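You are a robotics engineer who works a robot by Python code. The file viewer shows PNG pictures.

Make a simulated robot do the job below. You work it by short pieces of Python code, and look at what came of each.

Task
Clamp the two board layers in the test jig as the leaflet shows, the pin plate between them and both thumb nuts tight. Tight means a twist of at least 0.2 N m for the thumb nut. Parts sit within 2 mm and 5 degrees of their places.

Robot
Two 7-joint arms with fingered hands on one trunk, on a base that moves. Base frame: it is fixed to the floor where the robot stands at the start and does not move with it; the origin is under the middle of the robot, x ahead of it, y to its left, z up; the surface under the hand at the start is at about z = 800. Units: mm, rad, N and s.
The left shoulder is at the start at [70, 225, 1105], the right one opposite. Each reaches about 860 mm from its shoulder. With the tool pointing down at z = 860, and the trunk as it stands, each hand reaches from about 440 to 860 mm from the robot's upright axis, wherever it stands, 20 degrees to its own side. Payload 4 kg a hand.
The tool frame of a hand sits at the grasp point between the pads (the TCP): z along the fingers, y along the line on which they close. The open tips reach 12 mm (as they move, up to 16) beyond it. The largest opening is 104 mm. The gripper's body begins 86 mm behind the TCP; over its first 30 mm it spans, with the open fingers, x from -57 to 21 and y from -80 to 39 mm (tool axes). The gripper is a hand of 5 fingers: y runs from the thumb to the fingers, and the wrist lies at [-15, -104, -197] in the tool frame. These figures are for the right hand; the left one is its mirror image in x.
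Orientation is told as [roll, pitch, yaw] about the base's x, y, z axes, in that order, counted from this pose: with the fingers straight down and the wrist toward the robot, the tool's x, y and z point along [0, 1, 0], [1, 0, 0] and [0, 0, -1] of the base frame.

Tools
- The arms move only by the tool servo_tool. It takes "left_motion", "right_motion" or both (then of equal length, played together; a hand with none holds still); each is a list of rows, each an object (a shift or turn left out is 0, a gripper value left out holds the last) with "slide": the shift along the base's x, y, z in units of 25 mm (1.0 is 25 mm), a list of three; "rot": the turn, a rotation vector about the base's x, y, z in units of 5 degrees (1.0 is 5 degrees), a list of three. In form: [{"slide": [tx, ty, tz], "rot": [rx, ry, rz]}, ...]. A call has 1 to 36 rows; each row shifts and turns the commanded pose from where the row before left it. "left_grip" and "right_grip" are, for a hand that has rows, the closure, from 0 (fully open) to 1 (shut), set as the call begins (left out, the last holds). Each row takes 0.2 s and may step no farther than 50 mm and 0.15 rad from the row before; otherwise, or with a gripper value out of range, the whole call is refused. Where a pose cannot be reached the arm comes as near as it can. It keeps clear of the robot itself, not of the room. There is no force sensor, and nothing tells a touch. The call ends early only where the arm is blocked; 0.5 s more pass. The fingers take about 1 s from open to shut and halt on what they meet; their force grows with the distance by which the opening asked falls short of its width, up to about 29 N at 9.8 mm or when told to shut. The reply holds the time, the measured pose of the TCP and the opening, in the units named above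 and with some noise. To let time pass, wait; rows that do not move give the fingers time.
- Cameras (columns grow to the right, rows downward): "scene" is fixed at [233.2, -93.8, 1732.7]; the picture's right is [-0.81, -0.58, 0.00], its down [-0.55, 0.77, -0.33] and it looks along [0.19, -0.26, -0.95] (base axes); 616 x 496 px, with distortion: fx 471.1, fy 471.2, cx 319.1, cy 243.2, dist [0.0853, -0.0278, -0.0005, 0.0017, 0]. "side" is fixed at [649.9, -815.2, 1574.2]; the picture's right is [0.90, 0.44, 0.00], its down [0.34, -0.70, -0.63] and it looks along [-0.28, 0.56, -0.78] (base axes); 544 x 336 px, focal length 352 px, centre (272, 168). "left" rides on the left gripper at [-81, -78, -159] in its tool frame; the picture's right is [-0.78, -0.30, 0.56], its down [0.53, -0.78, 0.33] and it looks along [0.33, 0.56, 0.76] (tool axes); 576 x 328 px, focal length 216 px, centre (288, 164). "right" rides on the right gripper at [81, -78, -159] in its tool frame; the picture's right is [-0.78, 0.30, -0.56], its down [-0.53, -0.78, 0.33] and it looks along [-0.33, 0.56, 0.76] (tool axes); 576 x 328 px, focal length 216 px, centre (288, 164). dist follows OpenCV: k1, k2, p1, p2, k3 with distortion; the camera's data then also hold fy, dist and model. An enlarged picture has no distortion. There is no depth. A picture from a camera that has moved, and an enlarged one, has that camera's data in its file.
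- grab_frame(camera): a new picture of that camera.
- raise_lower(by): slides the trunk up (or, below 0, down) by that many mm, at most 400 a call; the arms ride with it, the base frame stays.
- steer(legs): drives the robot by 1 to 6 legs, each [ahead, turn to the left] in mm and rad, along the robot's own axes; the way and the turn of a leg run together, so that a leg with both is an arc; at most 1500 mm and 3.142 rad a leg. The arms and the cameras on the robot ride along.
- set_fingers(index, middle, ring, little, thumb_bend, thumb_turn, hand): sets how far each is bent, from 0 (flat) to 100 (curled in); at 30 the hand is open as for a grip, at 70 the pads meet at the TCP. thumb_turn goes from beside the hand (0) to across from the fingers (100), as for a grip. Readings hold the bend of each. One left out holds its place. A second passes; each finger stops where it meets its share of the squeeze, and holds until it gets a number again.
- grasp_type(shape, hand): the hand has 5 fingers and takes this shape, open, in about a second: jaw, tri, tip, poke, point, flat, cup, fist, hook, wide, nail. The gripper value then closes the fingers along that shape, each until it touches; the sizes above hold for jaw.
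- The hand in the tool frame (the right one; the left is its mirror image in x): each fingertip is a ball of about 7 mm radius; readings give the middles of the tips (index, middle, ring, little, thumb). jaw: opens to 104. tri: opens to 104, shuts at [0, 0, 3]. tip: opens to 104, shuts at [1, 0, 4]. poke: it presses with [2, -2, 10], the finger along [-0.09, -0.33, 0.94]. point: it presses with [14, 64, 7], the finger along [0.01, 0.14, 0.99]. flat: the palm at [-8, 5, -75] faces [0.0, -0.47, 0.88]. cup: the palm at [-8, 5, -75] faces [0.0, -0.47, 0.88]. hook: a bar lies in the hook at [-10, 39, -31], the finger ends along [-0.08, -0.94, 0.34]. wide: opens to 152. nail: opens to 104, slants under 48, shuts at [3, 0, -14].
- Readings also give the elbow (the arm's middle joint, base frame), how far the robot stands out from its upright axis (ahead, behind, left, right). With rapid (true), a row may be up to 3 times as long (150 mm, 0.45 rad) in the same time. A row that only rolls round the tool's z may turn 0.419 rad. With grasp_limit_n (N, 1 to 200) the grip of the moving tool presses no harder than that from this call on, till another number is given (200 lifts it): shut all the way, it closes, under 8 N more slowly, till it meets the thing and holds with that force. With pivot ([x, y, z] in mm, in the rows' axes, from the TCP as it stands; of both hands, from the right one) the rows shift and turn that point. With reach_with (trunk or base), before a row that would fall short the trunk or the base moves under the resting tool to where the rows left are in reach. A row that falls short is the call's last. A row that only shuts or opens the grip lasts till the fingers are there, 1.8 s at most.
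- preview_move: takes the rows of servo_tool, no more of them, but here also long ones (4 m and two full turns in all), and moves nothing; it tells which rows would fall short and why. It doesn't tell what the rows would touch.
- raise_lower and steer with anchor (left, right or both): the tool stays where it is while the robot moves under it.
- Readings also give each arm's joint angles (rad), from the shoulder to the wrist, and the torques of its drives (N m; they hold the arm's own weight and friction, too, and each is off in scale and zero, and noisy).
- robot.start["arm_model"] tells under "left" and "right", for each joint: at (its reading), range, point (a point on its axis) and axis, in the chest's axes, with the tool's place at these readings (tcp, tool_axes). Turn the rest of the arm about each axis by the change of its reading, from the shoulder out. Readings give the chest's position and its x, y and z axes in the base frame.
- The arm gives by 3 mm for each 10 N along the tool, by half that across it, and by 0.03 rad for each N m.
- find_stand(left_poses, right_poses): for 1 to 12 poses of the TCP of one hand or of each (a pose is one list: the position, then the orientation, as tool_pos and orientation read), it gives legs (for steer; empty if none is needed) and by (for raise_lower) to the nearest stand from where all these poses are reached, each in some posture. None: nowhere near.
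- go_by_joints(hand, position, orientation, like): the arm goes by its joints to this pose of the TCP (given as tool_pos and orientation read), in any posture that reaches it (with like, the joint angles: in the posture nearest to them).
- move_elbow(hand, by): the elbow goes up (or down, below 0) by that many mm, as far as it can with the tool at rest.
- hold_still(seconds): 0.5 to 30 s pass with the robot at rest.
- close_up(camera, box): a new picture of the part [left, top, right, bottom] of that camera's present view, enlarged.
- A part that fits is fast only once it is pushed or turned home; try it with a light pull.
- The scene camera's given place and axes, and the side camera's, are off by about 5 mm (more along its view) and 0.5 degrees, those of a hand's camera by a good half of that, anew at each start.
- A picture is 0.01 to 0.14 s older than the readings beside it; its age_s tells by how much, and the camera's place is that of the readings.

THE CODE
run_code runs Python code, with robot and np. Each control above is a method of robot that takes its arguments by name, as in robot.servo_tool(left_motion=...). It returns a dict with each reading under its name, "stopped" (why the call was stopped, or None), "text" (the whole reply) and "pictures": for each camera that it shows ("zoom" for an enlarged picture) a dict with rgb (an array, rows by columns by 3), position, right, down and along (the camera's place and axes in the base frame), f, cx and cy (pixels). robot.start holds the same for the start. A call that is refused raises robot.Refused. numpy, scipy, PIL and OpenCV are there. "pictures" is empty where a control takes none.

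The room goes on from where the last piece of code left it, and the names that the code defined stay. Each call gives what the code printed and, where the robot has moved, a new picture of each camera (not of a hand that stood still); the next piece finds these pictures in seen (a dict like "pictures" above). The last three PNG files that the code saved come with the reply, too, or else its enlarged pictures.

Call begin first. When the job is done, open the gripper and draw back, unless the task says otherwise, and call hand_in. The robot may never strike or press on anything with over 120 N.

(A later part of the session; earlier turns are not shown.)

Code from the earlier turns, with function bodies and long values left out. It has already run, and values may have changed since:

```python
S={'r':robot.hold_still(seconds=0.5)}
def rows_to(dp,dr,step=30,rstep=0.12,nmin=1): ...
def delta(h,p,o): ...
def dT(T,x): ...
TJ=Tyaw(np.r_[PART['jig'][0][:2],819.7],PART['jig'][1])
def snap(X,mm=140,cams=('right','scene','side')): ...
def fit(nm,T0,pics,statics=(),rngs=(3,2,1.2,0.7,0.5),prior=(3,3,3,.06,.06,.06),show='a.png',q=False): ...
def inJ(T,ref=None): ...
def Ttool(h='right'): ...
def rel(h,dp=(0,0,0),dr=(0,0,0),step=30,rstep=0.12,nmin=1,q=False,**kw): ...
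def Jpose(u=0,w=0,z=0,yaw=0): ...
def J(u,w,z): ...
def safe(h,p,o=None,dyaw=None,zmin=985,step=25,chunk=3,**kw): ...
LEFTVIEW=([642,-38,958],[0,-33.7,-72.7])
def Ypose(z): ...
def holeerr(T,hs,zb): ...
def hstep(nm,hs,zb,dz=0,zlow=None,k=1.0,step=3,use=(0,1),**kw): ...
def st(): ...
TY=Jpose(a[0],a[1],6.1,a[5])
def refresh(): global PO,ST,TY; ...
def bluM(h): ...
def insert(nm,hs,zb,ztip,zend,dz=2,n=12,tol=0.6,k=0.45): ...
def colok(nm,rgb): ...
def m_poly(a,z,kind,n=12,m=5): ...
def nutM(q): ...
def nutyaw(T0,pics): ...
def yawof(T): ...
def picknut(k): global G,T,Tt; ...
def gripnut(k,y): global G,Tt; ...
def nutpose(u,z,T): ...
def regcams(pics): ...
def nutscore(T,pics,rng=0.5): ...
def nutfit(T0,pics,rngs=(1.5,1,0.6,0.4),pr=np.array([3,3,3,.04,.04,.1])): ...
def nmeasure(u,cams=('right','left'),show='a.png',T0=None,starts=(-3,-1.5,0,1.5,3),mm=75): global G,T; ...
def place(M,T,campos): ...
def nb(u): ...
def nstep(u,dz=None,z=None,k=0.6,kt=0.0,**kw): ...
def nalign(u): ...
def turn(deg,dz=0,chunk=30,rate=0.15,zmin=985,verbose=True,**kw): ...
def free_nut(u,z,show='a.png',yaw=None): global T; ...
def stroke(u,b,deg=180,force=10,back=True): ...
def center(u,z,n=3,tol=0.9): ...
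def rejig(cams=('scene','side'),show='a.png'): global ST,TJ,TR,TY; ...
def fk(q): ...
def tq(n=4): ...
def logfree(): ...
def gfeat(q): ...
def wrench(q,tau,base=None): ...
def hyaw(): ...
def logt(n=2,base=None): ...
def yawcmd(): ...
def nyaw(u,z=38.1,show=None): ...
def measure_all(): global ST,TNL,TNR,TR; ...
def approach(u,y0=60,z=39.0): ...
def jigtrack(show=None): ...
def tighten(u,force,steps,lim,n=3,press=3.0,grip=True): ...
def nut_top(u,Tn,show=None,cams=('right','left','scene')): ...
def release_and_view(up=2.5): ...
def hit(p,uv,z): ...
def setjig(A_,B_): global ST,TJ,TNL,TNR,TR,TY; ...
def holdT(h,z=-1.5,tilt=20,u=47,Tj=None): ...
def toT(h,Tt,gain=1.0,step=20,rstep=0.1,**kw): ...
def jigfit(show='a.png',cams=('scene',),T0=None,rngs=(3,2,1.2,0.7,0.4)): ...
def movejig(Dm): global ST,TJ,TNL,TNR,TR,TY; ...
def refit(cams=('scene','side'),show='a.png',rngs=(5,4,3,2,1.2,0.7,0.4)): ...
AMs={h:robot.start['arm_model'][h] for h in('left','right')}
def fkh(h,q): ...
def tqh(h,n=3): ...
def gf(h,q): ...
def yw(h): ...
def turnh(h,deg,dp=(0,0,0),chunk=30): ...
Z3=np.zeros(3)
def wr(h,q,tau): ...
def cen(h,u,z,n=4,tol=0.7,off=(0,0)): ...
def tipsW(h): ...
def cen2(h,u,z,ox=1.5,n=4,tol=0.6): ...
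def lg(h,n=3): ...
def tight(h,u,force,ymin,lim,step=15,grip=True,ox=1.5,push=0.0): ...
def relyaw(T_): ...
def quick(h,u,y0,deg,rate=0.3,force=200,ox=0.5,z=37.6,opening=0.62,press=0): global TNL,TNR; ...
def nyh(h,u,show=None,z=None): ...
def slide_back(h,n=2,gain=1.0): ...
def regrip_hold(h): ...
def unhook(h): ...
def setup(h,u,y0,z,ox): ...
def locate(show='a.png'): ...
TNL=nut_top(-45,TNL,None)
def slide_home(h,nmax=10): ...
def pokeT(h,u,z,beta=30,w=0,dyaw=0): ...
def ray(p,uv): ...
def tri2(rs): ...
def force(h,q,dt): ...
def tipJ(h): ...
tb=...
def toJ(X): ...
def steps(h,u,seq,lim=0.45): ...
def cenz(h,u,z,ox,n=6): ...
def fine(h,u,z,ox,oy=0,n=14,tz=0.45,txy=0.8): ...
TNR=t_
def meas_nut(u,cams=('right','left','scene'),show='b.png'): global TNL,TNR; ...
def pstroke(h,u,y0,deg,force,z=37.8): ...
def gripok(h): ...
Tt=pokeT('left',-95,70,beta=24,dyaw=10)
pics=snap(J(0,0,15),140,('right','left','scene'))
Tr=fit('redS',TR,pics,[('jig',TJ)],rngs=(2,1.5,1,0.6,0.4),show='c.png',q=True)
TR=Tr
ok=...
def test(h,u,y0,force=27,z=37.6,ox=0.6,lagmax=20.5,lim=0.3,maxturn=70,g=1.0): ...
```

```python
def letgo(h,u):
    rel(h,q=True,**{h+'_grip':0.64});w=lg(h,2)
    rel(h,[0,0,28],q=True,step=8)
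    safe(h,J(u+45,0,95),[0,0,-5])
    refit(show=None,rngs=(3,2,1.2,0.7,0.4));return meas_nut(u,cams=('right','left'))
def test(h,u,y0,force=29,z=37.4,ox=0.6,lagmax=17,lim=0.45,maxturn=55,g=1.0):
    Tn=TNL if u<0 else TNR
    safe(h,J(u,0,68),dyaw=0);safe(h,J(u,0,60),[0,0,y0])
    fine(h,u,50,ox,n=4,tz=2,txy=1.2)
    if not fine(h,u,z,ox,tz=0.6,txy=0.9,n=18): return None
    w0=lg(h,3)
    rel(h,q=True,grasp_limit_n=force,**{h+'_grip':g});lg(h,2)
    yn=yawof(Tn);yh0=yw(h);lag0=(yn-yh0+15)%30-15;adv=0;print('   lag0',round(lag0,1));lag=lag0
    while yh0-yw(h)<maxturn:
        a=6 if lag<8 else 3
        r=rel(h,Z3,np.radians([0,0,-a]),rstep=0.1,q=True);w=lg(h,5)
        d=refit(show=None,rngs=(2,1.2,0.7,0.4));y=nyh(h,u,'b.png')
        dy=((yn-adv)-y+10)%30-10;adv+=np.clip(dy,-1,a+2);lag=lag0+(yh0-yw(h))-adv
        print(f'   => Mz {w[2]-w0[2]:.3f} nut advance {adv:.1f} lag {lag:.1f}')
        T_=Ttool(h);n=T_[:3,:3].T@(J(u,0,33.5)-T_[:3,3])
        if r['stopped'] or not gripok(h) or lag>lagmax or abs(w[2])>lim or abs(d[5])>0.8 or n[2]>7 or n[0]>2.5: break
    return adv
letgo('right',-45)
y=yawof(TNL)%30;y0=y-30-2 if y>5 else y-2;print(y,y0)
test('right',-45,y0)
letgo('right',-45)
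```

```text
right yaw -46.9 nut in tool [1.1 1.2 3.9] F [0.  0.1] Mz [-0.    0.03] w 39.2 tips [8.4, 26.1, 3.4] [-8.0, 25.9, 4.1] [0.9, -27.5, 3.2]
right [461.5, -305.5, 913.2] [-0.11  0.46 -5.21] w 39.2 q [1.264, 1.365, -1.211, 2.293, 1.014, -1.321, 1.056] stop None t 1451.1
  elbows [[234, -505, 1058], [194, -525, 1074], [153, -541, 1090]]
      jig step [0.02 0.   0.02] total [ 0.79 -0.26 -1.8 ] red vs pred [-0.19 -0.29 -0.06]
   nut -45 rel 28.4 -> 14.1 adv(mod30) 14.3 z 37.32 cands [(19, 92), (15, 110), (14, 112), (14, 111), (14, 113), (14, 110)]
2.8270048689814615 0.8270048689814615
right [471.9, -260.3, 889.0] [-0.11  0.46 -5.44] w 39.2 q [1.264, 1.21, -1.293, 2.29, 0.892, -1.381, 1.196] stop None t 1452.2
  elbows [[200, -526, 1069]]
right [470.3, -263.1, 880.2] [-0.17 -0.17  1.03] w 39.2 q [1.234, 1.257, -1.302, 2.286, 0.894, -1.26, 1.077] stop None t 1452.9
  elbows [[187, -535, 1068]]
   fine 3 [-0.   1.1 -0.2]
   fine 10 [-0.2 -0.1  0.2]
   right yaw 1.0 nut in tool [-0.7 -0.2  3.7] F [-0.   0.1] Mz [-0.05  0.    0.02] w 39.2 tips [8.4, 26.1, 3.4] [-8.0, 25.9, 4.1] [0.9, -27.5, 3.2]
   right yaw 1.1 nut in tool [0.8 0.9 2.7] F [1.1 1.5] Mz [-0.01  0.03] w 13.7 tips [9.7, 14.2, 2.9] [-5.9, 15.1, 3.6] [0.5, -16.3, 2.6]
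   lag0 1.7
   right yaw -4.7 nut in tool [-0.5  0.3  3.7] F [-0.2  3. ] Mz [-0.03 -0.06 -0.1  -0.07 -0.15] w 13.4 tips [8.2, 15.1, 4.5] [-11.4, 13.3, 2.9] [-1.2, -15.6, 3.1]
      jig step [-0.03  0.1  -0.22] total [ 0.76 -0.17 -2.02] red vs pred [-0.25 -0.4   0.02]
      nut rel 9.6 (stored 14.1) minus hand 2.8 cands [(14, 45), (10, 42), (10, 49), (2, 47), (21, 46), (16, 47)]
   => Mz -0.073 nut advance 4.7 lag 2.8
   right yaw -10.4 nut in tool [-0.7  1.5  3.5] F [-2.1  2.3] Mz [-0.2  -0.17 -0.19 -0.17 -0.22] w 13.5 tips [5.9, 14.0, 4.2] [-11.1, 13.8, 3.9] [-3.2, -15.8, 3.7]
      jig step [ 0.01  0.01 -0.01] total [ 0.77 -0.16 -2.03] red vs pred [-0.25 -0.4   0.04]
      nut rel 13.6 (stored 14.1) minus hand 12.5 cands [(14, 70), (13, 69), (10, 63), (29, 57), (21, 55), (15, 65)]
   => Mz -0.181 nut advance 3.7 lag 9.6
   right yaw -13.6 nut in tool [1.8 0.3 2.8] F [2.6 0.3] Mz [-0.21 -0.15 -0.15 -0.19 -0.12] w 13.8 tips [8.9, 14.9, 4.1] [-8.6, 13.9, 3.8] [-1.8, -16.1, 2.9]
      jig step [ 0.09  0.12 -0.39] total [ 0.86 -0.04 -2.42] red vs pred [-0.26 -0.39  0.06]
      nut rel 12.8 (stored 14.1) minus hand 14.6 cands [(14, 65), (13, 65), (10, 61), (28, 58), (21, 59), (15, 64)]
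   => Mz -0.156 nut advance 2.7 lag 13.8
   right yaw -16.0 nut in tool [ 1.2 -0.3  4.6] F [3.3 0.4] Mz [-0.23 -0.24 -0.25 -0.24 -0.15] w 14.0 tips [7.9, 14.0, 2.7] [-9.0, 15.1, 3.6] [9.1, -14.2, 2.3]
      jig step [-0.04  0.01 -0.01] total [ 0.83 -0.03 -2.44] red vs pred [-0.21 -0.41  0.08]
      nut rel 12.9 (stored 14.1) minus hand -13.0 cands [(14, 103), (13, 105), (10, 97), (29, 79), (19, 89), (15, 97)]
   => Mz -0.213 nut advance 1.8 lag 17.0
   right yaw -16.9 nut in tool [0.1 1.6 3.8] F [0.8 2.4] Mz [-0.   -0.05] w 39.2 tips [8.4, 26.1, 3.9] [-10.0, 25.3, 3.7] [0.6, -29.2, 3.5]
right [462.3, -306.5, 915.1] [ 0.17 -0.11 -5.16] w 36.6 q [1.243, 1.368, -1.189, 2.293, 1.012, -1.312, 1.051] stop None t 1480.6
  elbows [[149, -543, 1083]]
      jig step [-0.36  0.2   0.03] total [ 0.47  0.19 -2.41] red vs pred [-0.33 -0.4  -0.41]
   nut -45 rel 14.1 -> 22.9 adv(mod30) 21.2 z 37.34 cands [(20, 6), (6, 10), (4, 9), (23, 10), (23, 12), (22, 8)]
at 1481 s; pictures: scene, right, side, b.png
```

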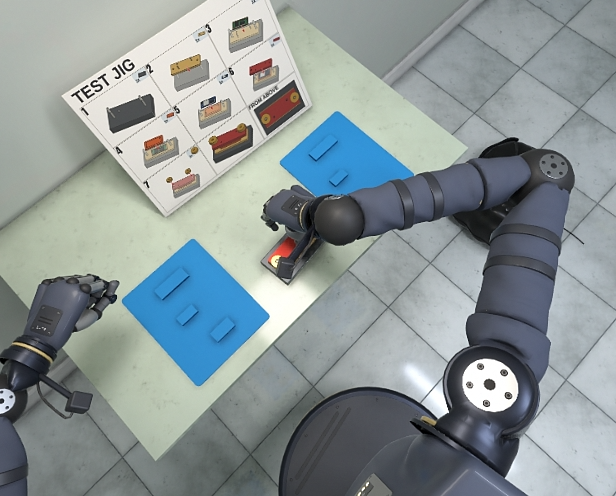

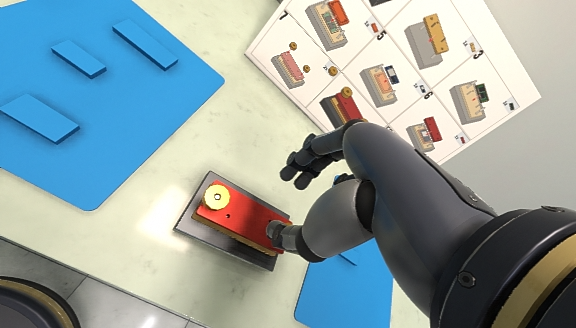

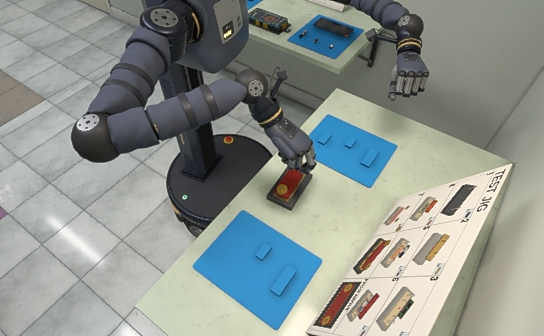

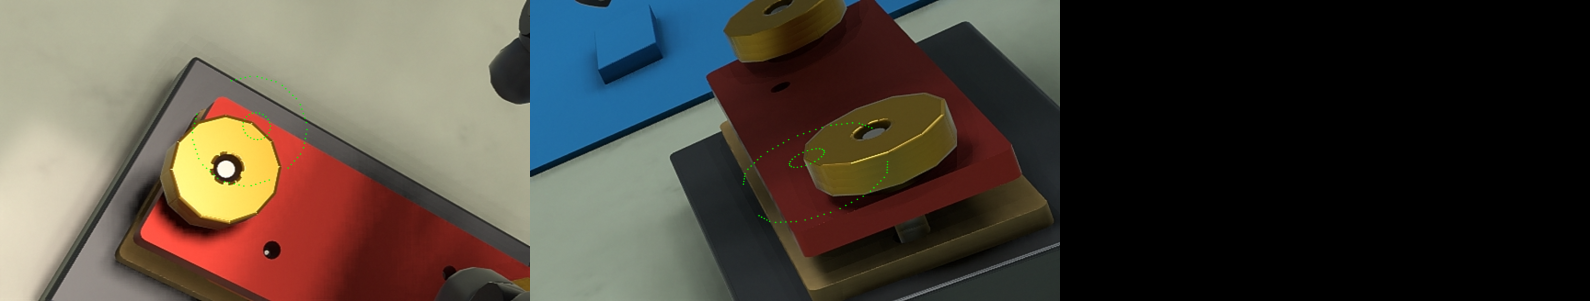

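```python
safe('right',J(100,0,115),[0,0,-5])
TNL=Jpose(-45,0,37.32,0);TNL=dT(TNL,np.r_[0,0,0,0,0,np.radians(13.0-relyaw(TNL))]);print(relyaw(TNL))
locate()
safe('right',J(85,0,110),[0,0,-5])
measure_all();print(relyaw(TNR),relyaw(TNL))
```

```text
right [443.4, -404.4, 936.0] [-0.11  0.34 -4.58] w 36.6 q [1.227, 1.653, -1.143, 2.194, 1.239, -1.115, 0.714] stop None t 1482.7
  elbows [[104, -553, 1101], [65, -558, 1116]]
13.000000000000004
stud distance 89.52087413738212
      jig step [-0.   -0.12  0.27] total [ 0.12 -6.87  5.16] red vs pred [-0.07 -0.02  0.02]
right [451.2, -388.2, 928.9] [ 0.29  0.11 -5.16] w 36.6 q [1.216, 1.604, -1.145, 2.21, 1.185, -1.136, 0.789] stop None t 1483.2
  elbows [[78, -557, 1111]]
 fit scene:79/83(0.01) side:49/73(0.04)
 sd [0.034 0.038 0.01  0.027 0.028 0.047] cam shifts []
jig moved [-0.012  0.002 -0.     0.    -0.004  0.004] total [ 0.103 -6.868 -0.077  0.    -0.006  5.16 ]
red [ 0.591  0.591 23.536 -0.567 -0.012 -0.048]
red [ 0.564  0.605 23.454 -0.247  0.094 -0.009]
  free nut bottom [-0.08  -0.054 23.356] tilt [0.609 0.179] yaw mod30 0.2 score [61. 64.]
  free nut bottom [ 0.125 -0.044 23.695] tilt [-0.297  0.303] yaw mod30 10.5 score [62. 49.]
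4.507255127218599 14.764885914839113
at 1483 s; pictures: scene, right, side, a.png, b.png
```

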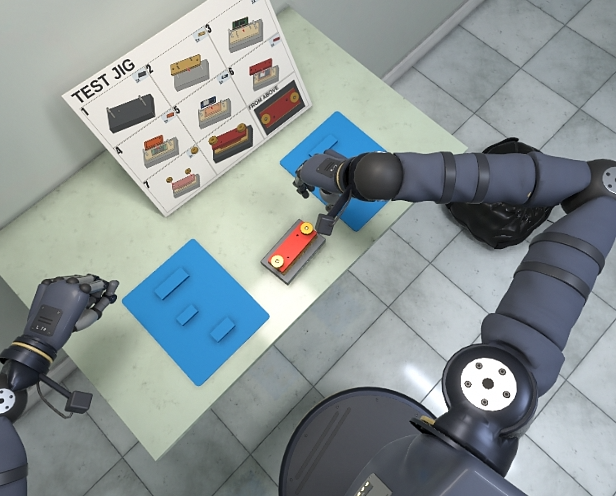

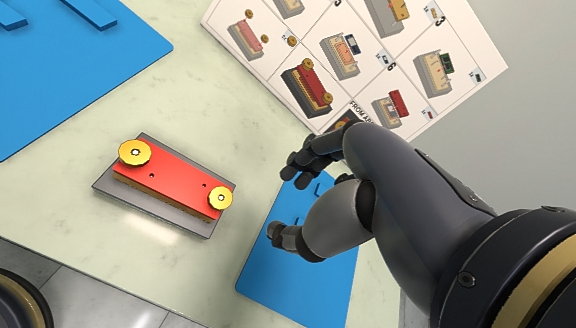

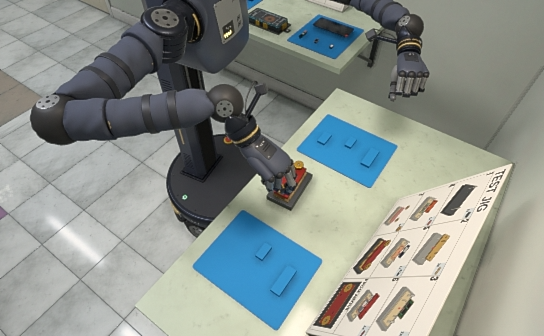

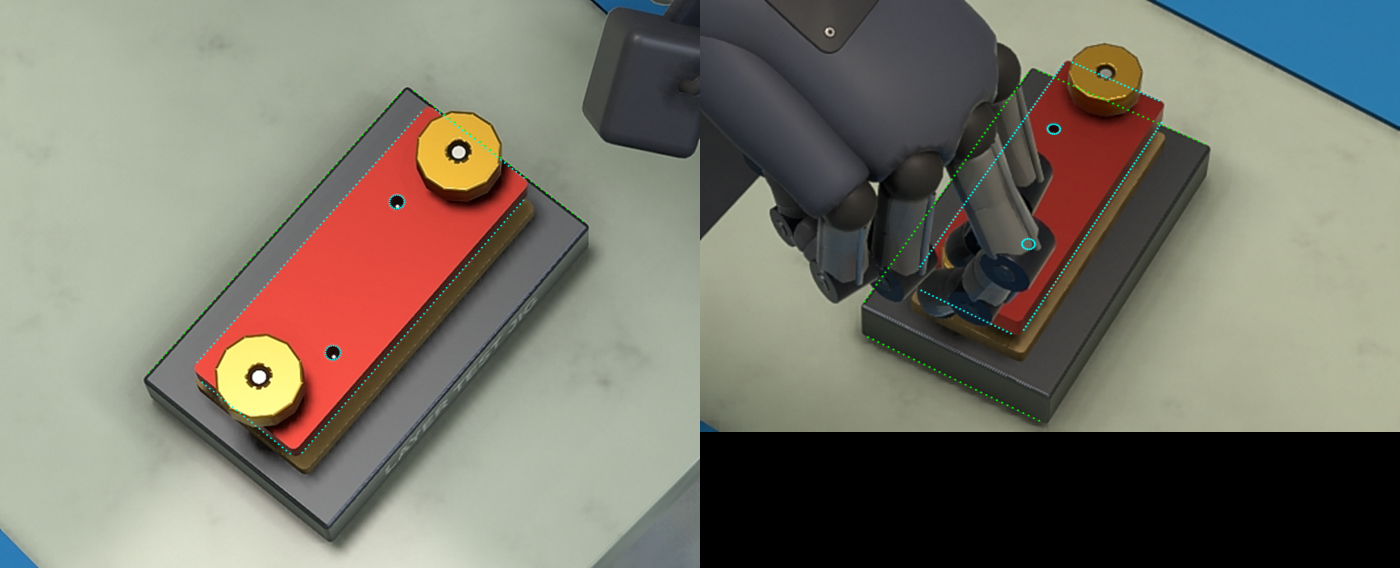

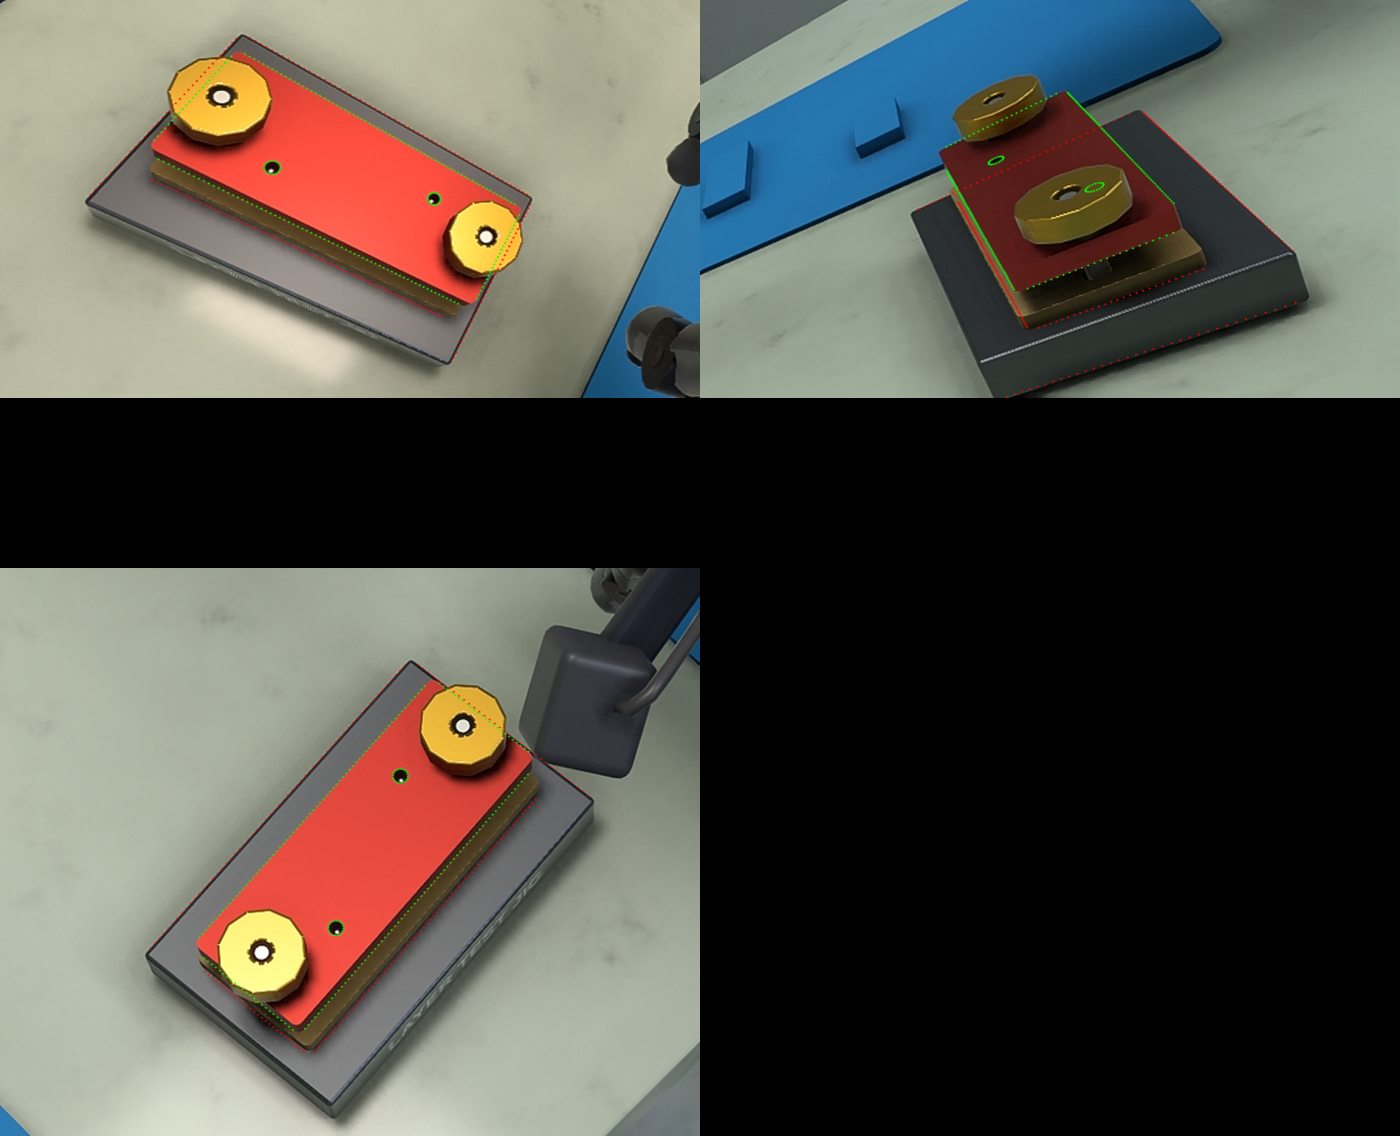

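```python
safe('right',J(125,0,110),[0,0,40])
ok=safe('left',[560,-60,1000],[0,-15,-68])
S['r']=robot.grasp_type(shape='tri',hand='left');rel('left',left_grip=0.08,q=True,nmin=2)
ok=ok and safe('left',J(-90,0,130),[0,0,-55])
Tt=holdT('left',z=85,u=50)
ok=ok and safe('left',Tt[:3,3],Tt[:3,:3])
if ok:
    def HT(z):
        Tt=holdT('left',z=z,u=46);Tt[:3,3]+=TJ[:3,1]*-1.0;return Tt
    toT('left',HT(30));toT('left',HT(9),step=8);toT('left',HT(1),gain=0.8,step=4)
    for g in (0.5,0.5): toT('left',HT(0.2),gain=g,step=3)
    r=rel('left',left_grip=1.0,grasp_limit_n=27,q=True);S['r']=r=robot.hold_still(seconds=1);print(r['left_width'],r['left_fingertips'],r['left_bend'])
    refit()
```

```text
right [446.2, -429.8, 929.8] [-0.4  -0.29 40.16] w 36.6 q [1.197, 1.648, -1.157, 1.859, 1.936, -1.033, -0.571] stop None t 1486.3
  elbows [[60, -557, 1117], [57, -554, 1119], [64, -558, 1115]]
left [560.4, -59.8, 999.7] [  0.11 -15.13 -67.61] w 0.0 q [1.777, 0.476, -1.66, 1.616, 1.817, -0.661, -0.079] stop None t 1487.9
  elbows [[366, 369, 1099], [367, 359, 1159]]
left [464.2, -218.3, 949.8] [ -0.17   0.23 -55.06] w 95.2 q [1.932, -0.084, -1.81, 1.51, 1.524, -0.819, 0.757] stop None t 1493.4
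  elbows [[378, 308, 1194], [377, 241, 1216], [376, 181, 1208]]
left [456.3, -251.9, 905.1] [-20.    -0.23  -4.53] w 95.2 q [1.555, -0.176, -1.609, 1.567, 0.853, -1.325, 1.885] stop None t 1498.4
  elbows [[390, 181, 1168], [394, 175, 1128], [395, 163, 1113], [390, 144, 1097]]
   left err uwz [-0.4 -1.1 -0.9] rot [-0.   0.   0.1] elbow [ 386.  142. 1040.] w 95.2 stop None
   left err uwz [-0.  -0.4  0.7] rot [-0.   0.   0.1] elbow [ 378.  139. 1023.] w 95.2 stop None
   left err uwz [0.3 1.1 0.5] rot [-0.   0.   0.1] elbow [ 377.  140. 1014.] w 95.2 stop None
   left err uwz [-0.2  0.5  1. ] rot [-0.   0.   0.1] elbow [ 381.  140. 1014.] w 95.2 stop None
   left err uwz [-1.2  0.   1.5] rot [ 0.   0.1 -0.3] elbow [ 377.  141. 1016.] w 95.2 stop None
63.0 [[-7.7, 41.4, 3.8], [9.1, 42.7, 4.6], [25.5, -6.7, -63.5], [36.0, -7.2, -70.3], [-0.3, -41.0, 3.0]] [43.0, 43.0, 100.0, 100.0, 48.0, 99.0]
      jig step [ 0.   -0.    0.01] total [ 0.11 -6.87  5.17] red vs pred [0.03 0.03 0.02]
at 1505 s; pictures: scene, right, left, side, a.png
```

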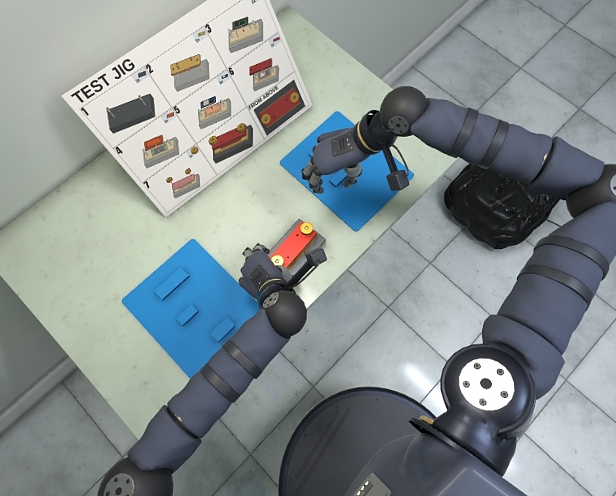

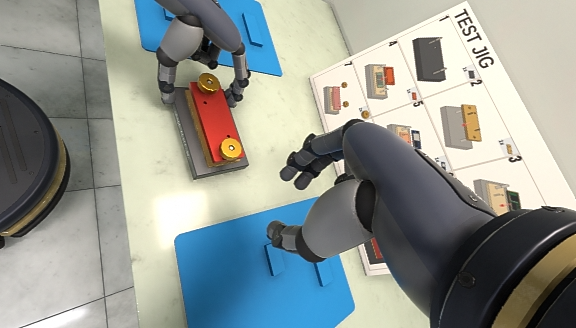

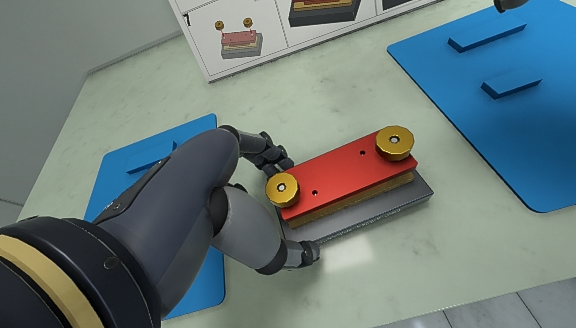

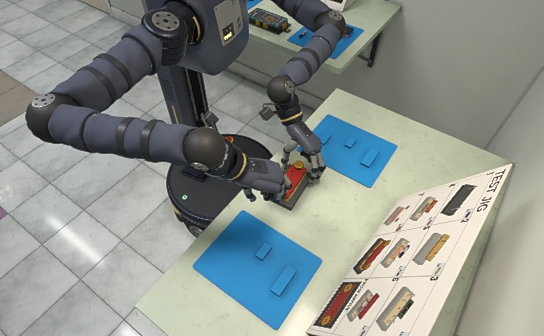

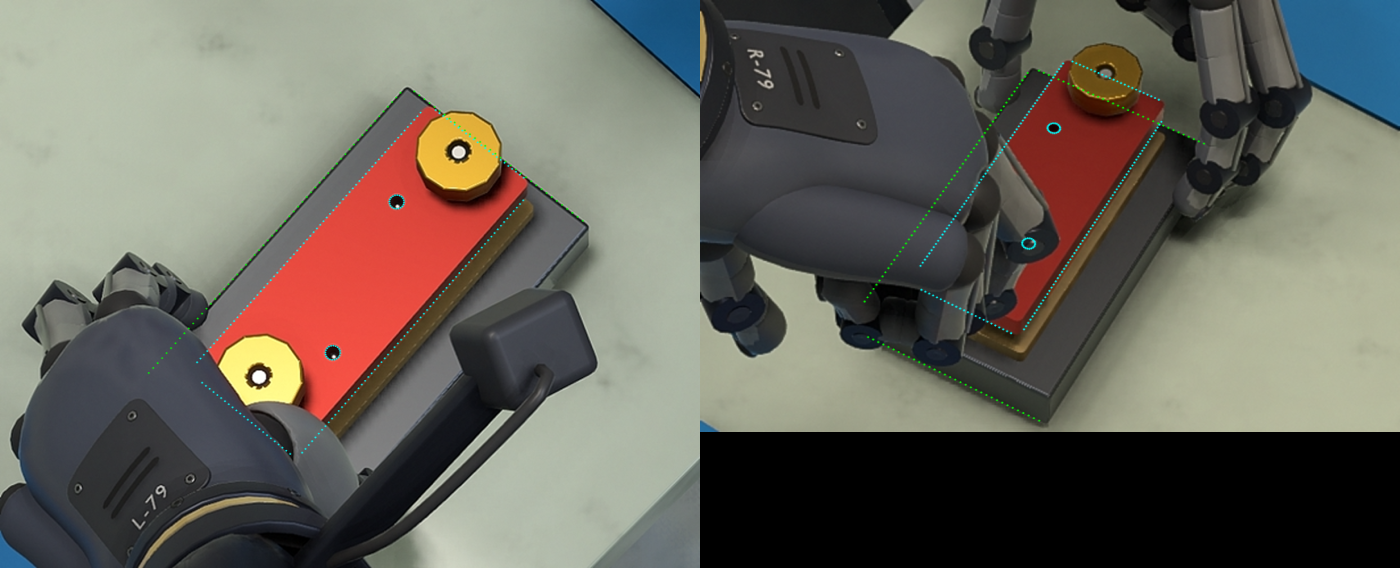

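```python
def test(h,u,y0,force=29,z=37.4,ox=0.6,lagmax=17,lim=0.45,maxturn=45,g=1.0):
    Tn=TNL if u<0 else TNR
    safe(h,J(u+10*np.sign(u),0,72),[0,0,y0]);safe(h,J(u,0,58),[0,0,y0])
    fine(h,u,50,ox,n=4,tz=2,txy=1.2)
    if not fine(h,u,z,ox,tz=0.6,txy=0.9,n=18): return None
    w0=lg(h,3)
    rel(h,q=True,grasp_limit_n=force,**{h+'_grip':g});lg(h,2)
    yn=yawof(Tn);yh0=yw(h);lag0=(yn-yh0+15)%30-15;adv=0;print('   lag0',round(lag0,1));lag=lag0
    def bad():
        f=np.array(S['r'][h+'_fingertips']);T_=Ttool(h);n=T_[:3,:3].T@(J(u,0,33.5)-T_[:3,3])
        return not gripok(h) or f[4,0]-n[0]>6 or n[2]>7 or n[0]>2.5
    while yh0-yw(h)<maxturn:
        a=6 if lag<8 else 3
        r=rel(h,Z3,np.radians([0,0,-a]),rstep=0.1,q=True);w=lg(h,4)
        if r['stopped'] or bad(): print('   sliding');break
        d=refit(show=None,rngs=(2,1.2,0.7,0.4));y=nyh(h,u,'b.png')
        dy=((yn-adv)-y+10)%30-10;adv+=np.clip(dy,-3,a+1);lag=lag0+(yh0-yw(h))-adv
        print(f'   => Mz {w[2]-w0[2]:.3f} nut advance {adv:.1f} lag {lag:.1f}')
        if lag>lagmax or abs(w[2])>lim or abs(d[5])>0.8: break
    rel(h,q=True,**{h+'_grip':0.62});lg(h,2)
    return adv
test('right',45,90+(yawof(TNR)+15)%30-15-2,g=0.95,lagmax=19)
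rel('right',[0,0,28],q=True,step=8);safe('right',J(115,0,105),[0,0,50])
locate();meas_nut(45)
```

```text
right [450.7, -357.1, 893.2] [-0.17 -0.06 88.01] w 36.6 q [1.161, 1.33, -1.124, 1.672, 2.091, -1.407, -1.255] stop None t 1508.2
  elbows [[96, -553, 1101], [126, -548, 1089], [161, -538, 1075]]
right [453.9, -351.0, 876.7] [-0.11 -0.06 88.52] w 36.6 q [1.134, 1.312, -1.134, 1.674, 2.075, -1.372, -1.264] stop None t 1508.8
  elbows [[167, -538, 1067]]
   fine 1 [-0.3  0.1 -1.7]
   fine 4 [-0.2  0.5  0.4]
   right yaw 88.5 nut in tool [-0.5  0.5  3.5] F [-0.1  0.4] Mz [0.03 0.01 0.03] w 36.6 tips [8.4, 26.1, 3.9] [-10.0, 25.3, 3.7] [0.1, -25.5, 2.6]
   right yaw 88.7 nut in tool [-1.   2.5  3.9] F [-1.9  2.5] Mz [-0.04 -0.14] w 16.3 tips [7.6, 15.3, 3.4] [-9.6, 15.9, 3.5] [-2.0, -14.8, 1.8]
   lag0 1.5
   right yaw 82.5 nut in tool [-0.4  1.9  5.2] F [1.1 2.8] Mz [-0.07 -0.03 -0.04 -0.05] w 15.5 tips [8.3, 15.3, 3.6] [-8.3, 16.0, 4.0] [-2.2, -15.6, 2.6]
      jig step [ 0.04 -0.01 -0.01] total [ 0.15 -6.87  5.16] red vs pred [-0.08  0.05 -0.02]
      nut rel 7.3 (stored 4.5) minus hand 10.5 cands [(7, 52), (5, 51), (27, 42), (15, 45), (10, 45), (9, 45)]
   => Mz -0.068 nut advance -2.8 lag 10.5
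   right yaw 79.9 nut in tool [0.  1.8 4.3] F [1.8 1. ] Mz [-0.15 -0.19 -0.18 -0.18] w 15.4 tips [7.7, 15.5, 4.2] [-13.7, 10.3, 2.1] [-0.1, -14.5, 1.8]
      jig step [-0.01 -0.01 -0.01] total [ 0.13 -6.89  5.15] red vs pred [-0.04  0.06 -0.01]
      nut rel 6.3 (stored 4.5) minus hand 12.1 cands [(5, 48), (4, 47), (28, 42), (19, 44), (10, 46), (6, 49)]
   => Mz -0.198 nut advance -1.8 lag 12.1
   right yaw 76.4 nut in tool [2.1 2.2 4. ] F [3.  4.1] Mz [-0.16 -0.15 -0.16 -0.04] w 14.3 tips [8.0, 17.1, 4.3] [-10.6, 11.0, 1.4] [1.1, -15.5, 2.4]
      jig step [ 0.01 -1.47 -1.91] total [ 0.27 -8.35  3.24] red vs pred [0.18 0.89 1.53]
      nut rel 4.4 (stored 4.5) minus hand 11.8 cands [(5, 53), (4, 55), (26, 43), (17, 45), (11, 43), (7, 50)]
   => Mz -0.151 nut advance 2.0 lag 11.8
   right yaw 76.4 nut in tool [ 2.8 -0.8  5.1] F [0.  0.3] Mz [ 0.01 -0.01] w 39.6 tips [8.4, 27.4, 4.6] [-9.3, 26.7, 4.0] [1.1, -27.9, 2.9]
right [441.1, -420.6, 924.5] [ 0.17  0.29 49.96] w 39.6 q [1.183, 1.606, -1.14, 1.813, 2.019, -1.115, -0.752] stop None t 1528.3
  elbows [[109, -553, 1097], [77, -554, 1109]]
stud distance 88.81106729539638
      jig step [-0.19 -0.22  0.33] total [ 0.38 -8.48  3.9 ] red vs pred [0.02 0.03 0.01]
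   nut 45 rel 4.5 -> 4.5 adv(mod30) -0.0 z 36.78 cands [(5, 106), (5, 108), (2, 100), (17, 89), (8, 101), (5, 104)]
at 1528 s; pictures: scene, right, side, a.png, b.png
```

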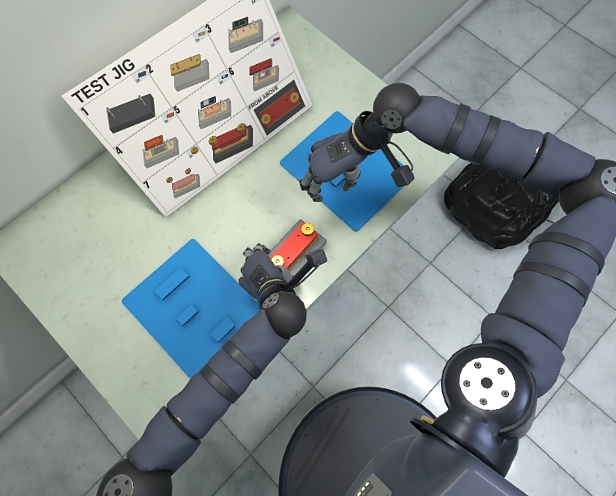

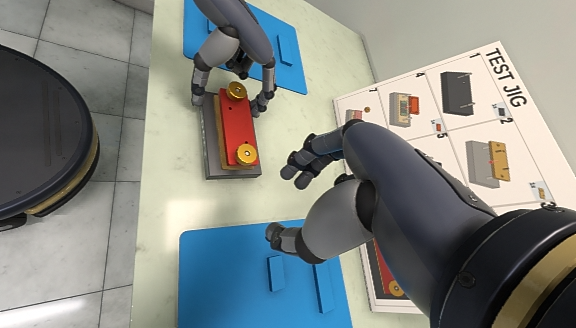

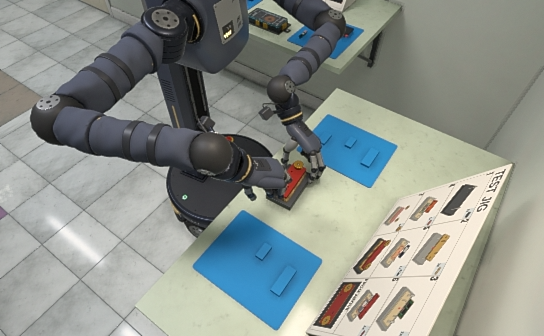

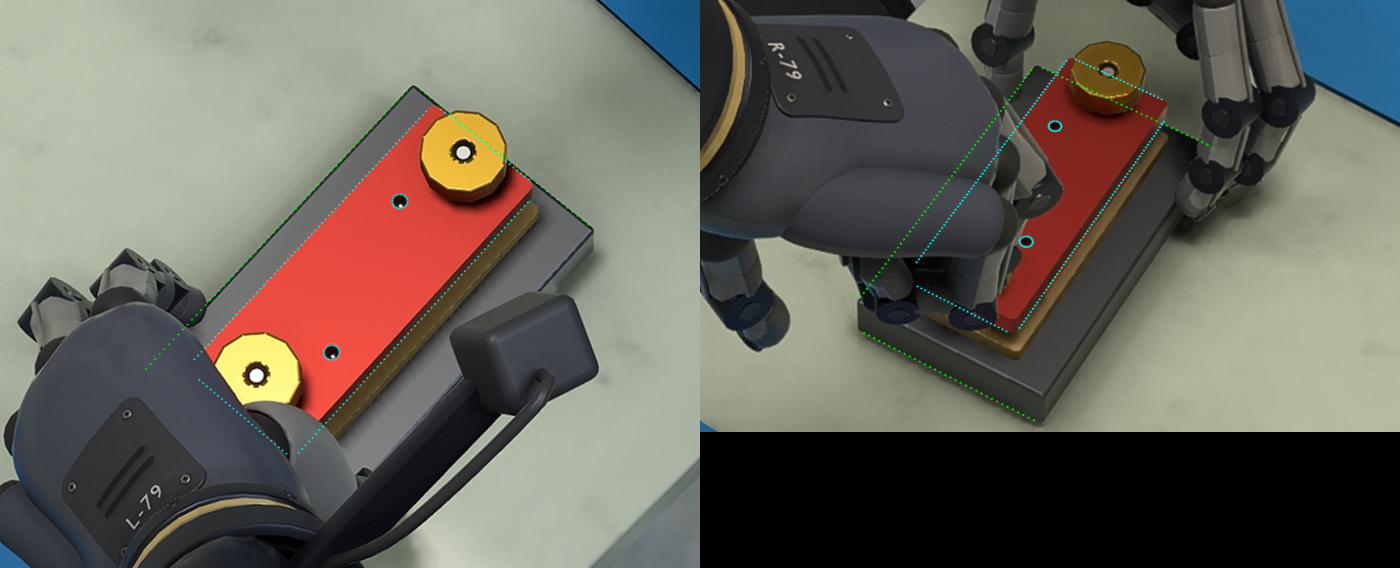

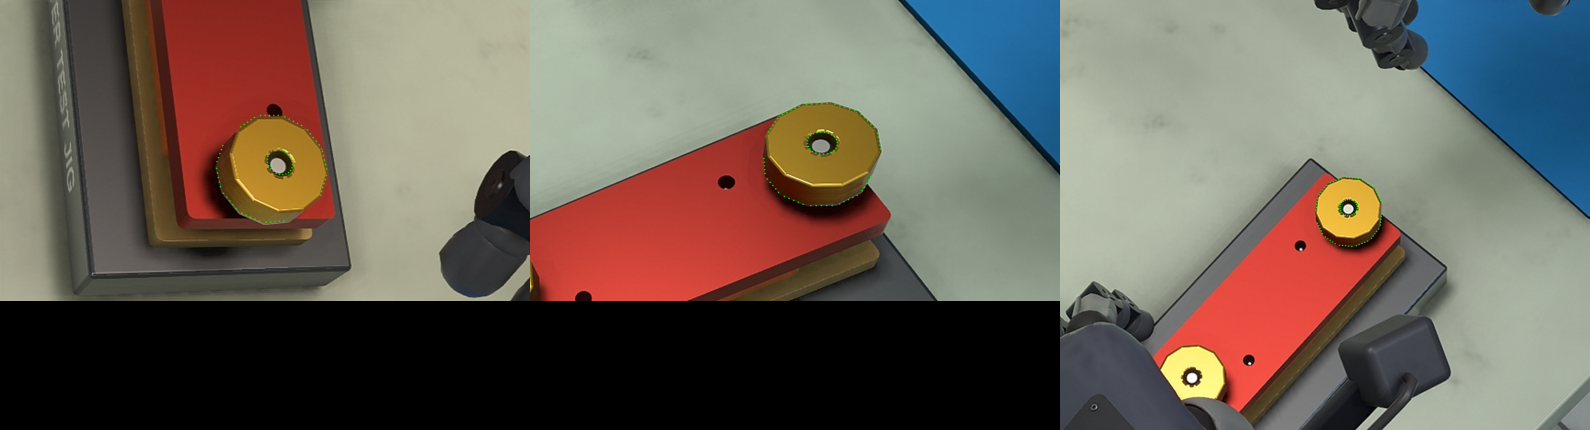

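```python
TNR=dT(Jpose(45,0,37.3,0),np.zeros(6));TNR=dT(TNR,np.r_[0,0,0,0,0,np.radians(4.5-relyaw(TNR))])
pics=snap(J(0,0,15),140,('right','left','scene'))
TR=fit('redS',TR,pics,[('jig',TJ)],rngs=(1.5,1,0.6,0.4),prior=(3,3,.15,.004,.004,.06),show=None,q=True);print('red',inJ(TR));ST=[('jig',TJ),('redS',TR)]
test('right',45,90+(yawof(TNR)+15)%30-15-2,g=1.0,force=27,ox=1.4,lagmax=21)
rel('right',[0,0,28],q=True,step=8);safe('right',J(115,0,105),[0,0,50])
locate();meas_nut(45)
```

```text
red [ 0.523  0.62  23.543 -0.027  0.008 -0.038]
right [450.8, -357.9, 891.8] [-0.06 -0.06 86.97] w 39.6 q [1.155, 1.34, -1.127, 1.679, 2.093, -1.391, -1.244] stop None t 1531.7
  elbows [[105, -555, 1100], [129, -551, 1088], [159, -541, 1071]]
right [450.5, -351.2, 875.3] [-0.06 -0.06 86.97] w 39.6 q [1.126, 1.333, -1.138, 1.696, 2.079, -1.346, -1.244] stop None t 1532.3
  elbows [[156, -540, 1073]]
   fine 3 [-1.1 -0.8 -1.6]
   fine 6 [-0.5 -0.5  0. ]
   right yaw 87.0 nut in tool [-0.9 -0.2  3.8] F [-0.2  0.2] Mz [-0.01 -0.    0.07] w 39.6 tips [8.4, 27.4, 4.6] [-9.3, 26.7, 4.0] [1.1, -27.9, 2.9]
   right yaw 87.1 nut in tool [-2.5  0.6  4.1] F [-1.1  2.3] Mz [ 0.04 -0.05] w 15.8 tips [8.4, 14.2, 4.2] [-9.4, 16.0, 3.6] [-0.8, -16.2, 1.9]
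   lag0 1.8
   right yaw 81.6 nut in tool [-1.5  0.1  3.5] F [-1.4  3.9] Mz [-0.17 -0.14 -0.12 -0.16] w 14.9 tips [9.6, 12.9, 3.1] [-8.6, 14.5, 3.4] [-1.3, -16.4, 2.2]
      jig step [ 0.01 -0.01  0.04] total [ 0.39 -8.48  3.94] red vs pred [ 0.06  0.01 -0.03]
      nut rel 4.4 (stored 4.5) minus hand 7.3 cands [(7, 52), (4, 52), (27, 47), (19, 46), (11, 44), (9, 51)]
   => Mz -0.165 nut advance 0.0 lag 7.3
   right yaw 75.1 nut in tool [-2.1 -5.6  3.1] F [-1. -9.] Mz [-0.02 -0.06 -0.01 -0.06] w 3.7 tips [1.2, 5.6, 2.7] [-9.5, 6.3, 2.1] [9.6, 9.0, -5.3]
   sliding
   right yaw 74.7 nut in tool [-1.2 -0.9  3.7] F [-0.3  0. ] Mz [-0.05  0.03] w 38.8 tips [8.2, 24.9, 3.9] [-9.6, 27.4, 3.6] [0.0, -27.5, 3.2]
right [443.3, -418.6, 922.7] [ 0.23  0.   50.25] w 38.8 q [1.169, 1.595, -1.129, 1.812, 2.018, -1.112, -0.75] stop None t 1552.9
  elbows [[110, -553, 1095], [81, -556, 1107]]
stud distance 89.38288468170065
      jig step [ 0.    0.07 -0.01] total [ 3.86 -8.48  6.28] red vs pred [ 0.08 -0.01  0.02]
   nut 45 rel 4.5 -> 5.4 adv(mod30) -0.9 z 37.61 cands [(5, 167), (5, 166), (4, 158), (16, 110), (6, 166), (5, 167)]
at 1553 s; pictures: scene, side, a.png, b.png
```

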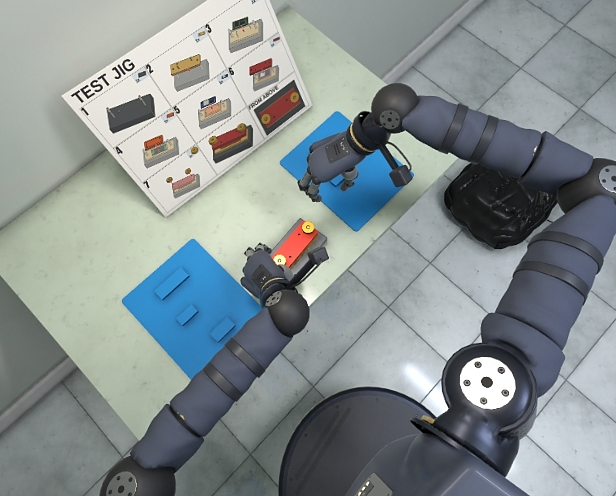

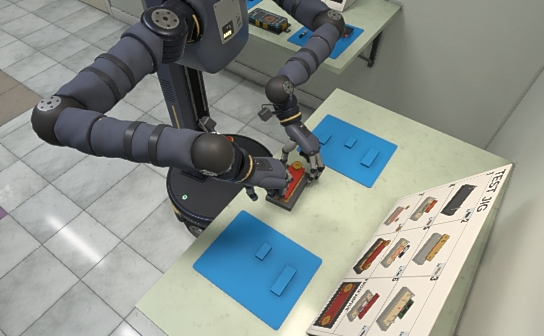

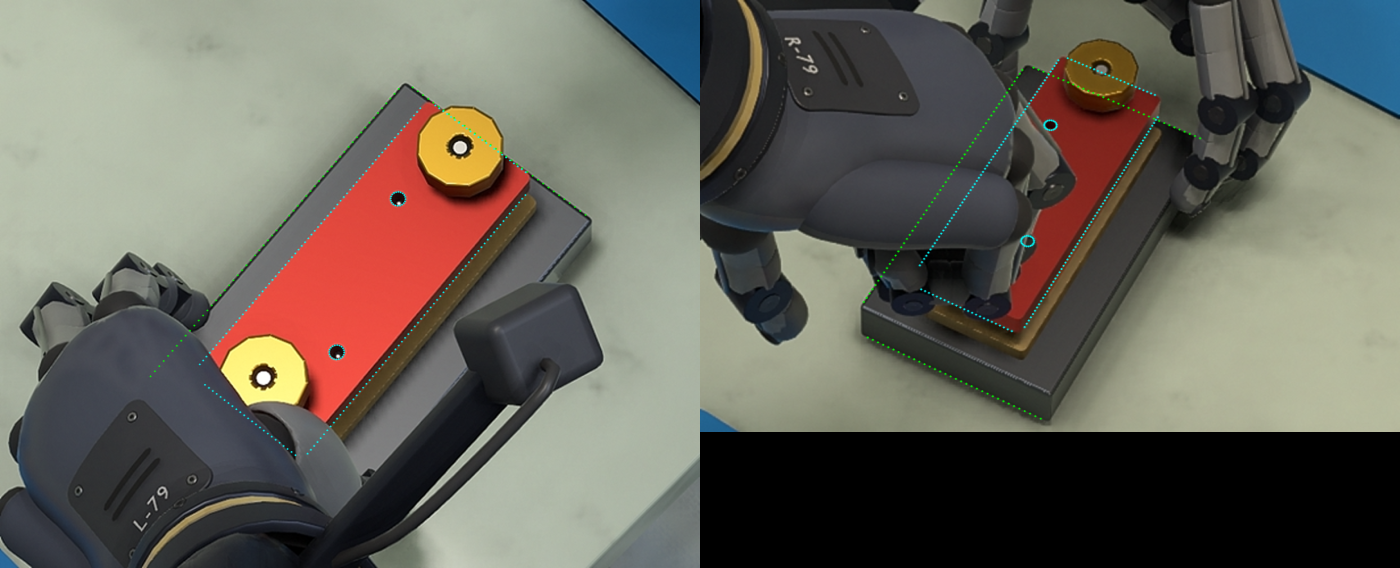

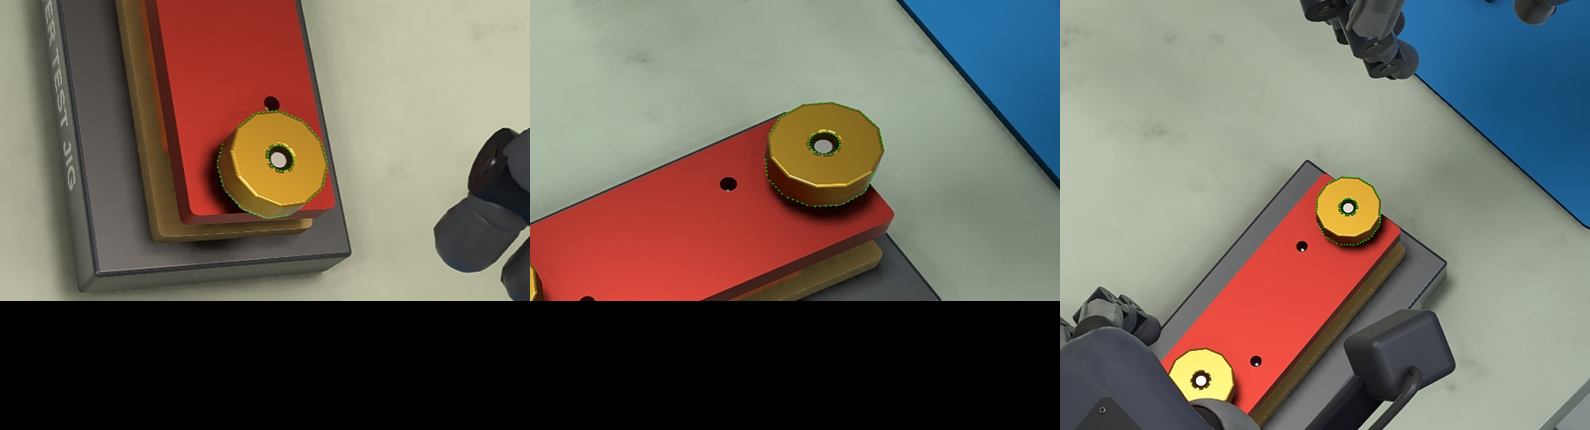

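```python
slide_home('left',12)
rel('left',q=True,left_grip=0.05);S['r']=robot.hold_still(seconds=0.7);print(S['r']['left_fingertips'],inJ(Ttool('left')))
assert S['r']['left_fingertips'][0][1]>50 and S['r']['left_fingertips'][4][1]<-50
rel('left',[0,0,85],q=True,step=12)
safe('left',J(-110,0,125),[0,0,-30])
locate();meas_nut(45,show=None);meas_nut(-45)
print(np.array(AMs['left']['range']))
for y0 in (5,-10,-28):
    dp,dr=delta('left',J(-45,0,37.5),[0,0,y0]);print(y0,robot.preview_move(left_motion=rows_to(dp,dr,25,0.1,1))['text'].split('\n')[0])
```

```text
jig step [-0.96  0.62 -2.17] total [ 2.83 -7.97  4.11] red vs pred [ 0.05 -0.01  0.03]
      hand in jig [-47.3   1.1   1.3   0.4] 61.0
      jig step [-0.63  0.85 -1.87] total [ 2.14 -7.16  2.24] red vs pred [ 0.06 -0.02  0.02]
      hand in jig [-46.7   2.5   0.3  -0.6] 61.1
      jig step [-0.53  0.96 -1.53] total [ 1.57 -6.23  0.71] red vs pred [ 0.05 -0.03  0.02]
      hand in jig [-47.1   1.3   2.   -1.5] 62.2
      jig step [-0.52  1.04 -1.28] total [ 1.05 -5.2  -0.57] red vs pred [ 0.04 -0.05  0.04]
      hand in jig [-46.3   1.1   1.9  -1.9] 63.9
      jig step [-0.28  0.63 -0.45] total [ 0.77 -4.57 -1.03] red vs pred [ 0.01 -0.02  0.04]
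      hand in jig [-47.    1.8   2.4  -2.5] 63.4
      jig step [-0.68  2.71 -0.12] total [ 0.14 -1.85 -1.15] red vs pred [ 0.04 -0.05  0.05]
      hand in jig [-47.3   2.    1.6  -3. ] 63.1
      jig step [ 0.03 -0.01 -0.  ] total [ 0.17 -1.86 -1.15] red vs pred [ 0.05 -0.06  0.02]
      hand in jig [-47.    2.    1.7  -3.8] 63.1
      jig step [0.25 2.79 1.94] total [0.48 0.92 0.8 ] red vs pred [ 0.07 -0.03  0.  ]
      hand in jig [-48.1   3.6   1.8  -2.2] 63.2
[[-8.6, 56.2, 4.1], [7.7, 57.0, 4.3], [25.0, -6.9, -54.7], [36.7, -8.1, -62.1], [-0.4, -57.6, 2.3]] [-51.906   8.243   2.255  -4.252 160.191   0.92 ]
left [480.6, -197.4, 943.9] [ -0.11   0.23 -29.85] w 97.4 q [1.604, -0.086, -1.491, 1.543, 1.021, -1.367, 1.15] stop None t 1565.3
  elbows [[395, 161, 1090], [394, 180, 1116]]
stud distance 89.61934723436856
      jig step [0.17 0.11 0.01] total [0.48 0.96 0.78] red vs pred [ 0.09 -0.09 -0.01]
   nut 45 rel 5.4 -> 5.5 adv(mod30) -0.0 z 37.68 cands [(5, 165), (5, 165), (4, 163), (22, 107), (7, 152), (6, 165)]
   nut -45 rel 14.8 -> 15.2 adv(mod30) -0.4 z 37.48 cands [(15, 104), (15, 104), (15, 104), (16, 99), (15, 106), (15, 106)]
[[-1.152  2.967]
 [-0.401  2.566]
 [-2.566  2.566]
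 [ 0.035  2.513]
 [-2.862  2.862]
 [-2.007  2.007]
 [-3.002  3.002]]
5 left hand would fall short: row 6, 7 (row 6: the arm would meet the robot's body; short by 12.0 mm and 0.07 rad; no clear posture reaches the last pose from here; it does with the tool turned by [-0.262, -0.017, 0.0] rad about the base axes; with reach_with the robot looks for a place from which the rows are in reach)
-10 left hand would fall short: row 5 (row 5: the arm would meet the robot's body; short by 6.0 mm and 0.017 rad; no clear posture reaches the last pose from here; it does with the tool turned by [-0.209, -0.157, 0.0] rad about the base axes; with reach_with the robot looks for a place from which the rows are in reach)
-28 every row is in reach
at 1565 s; pictures: scene, left, side, a.png, b.png
```

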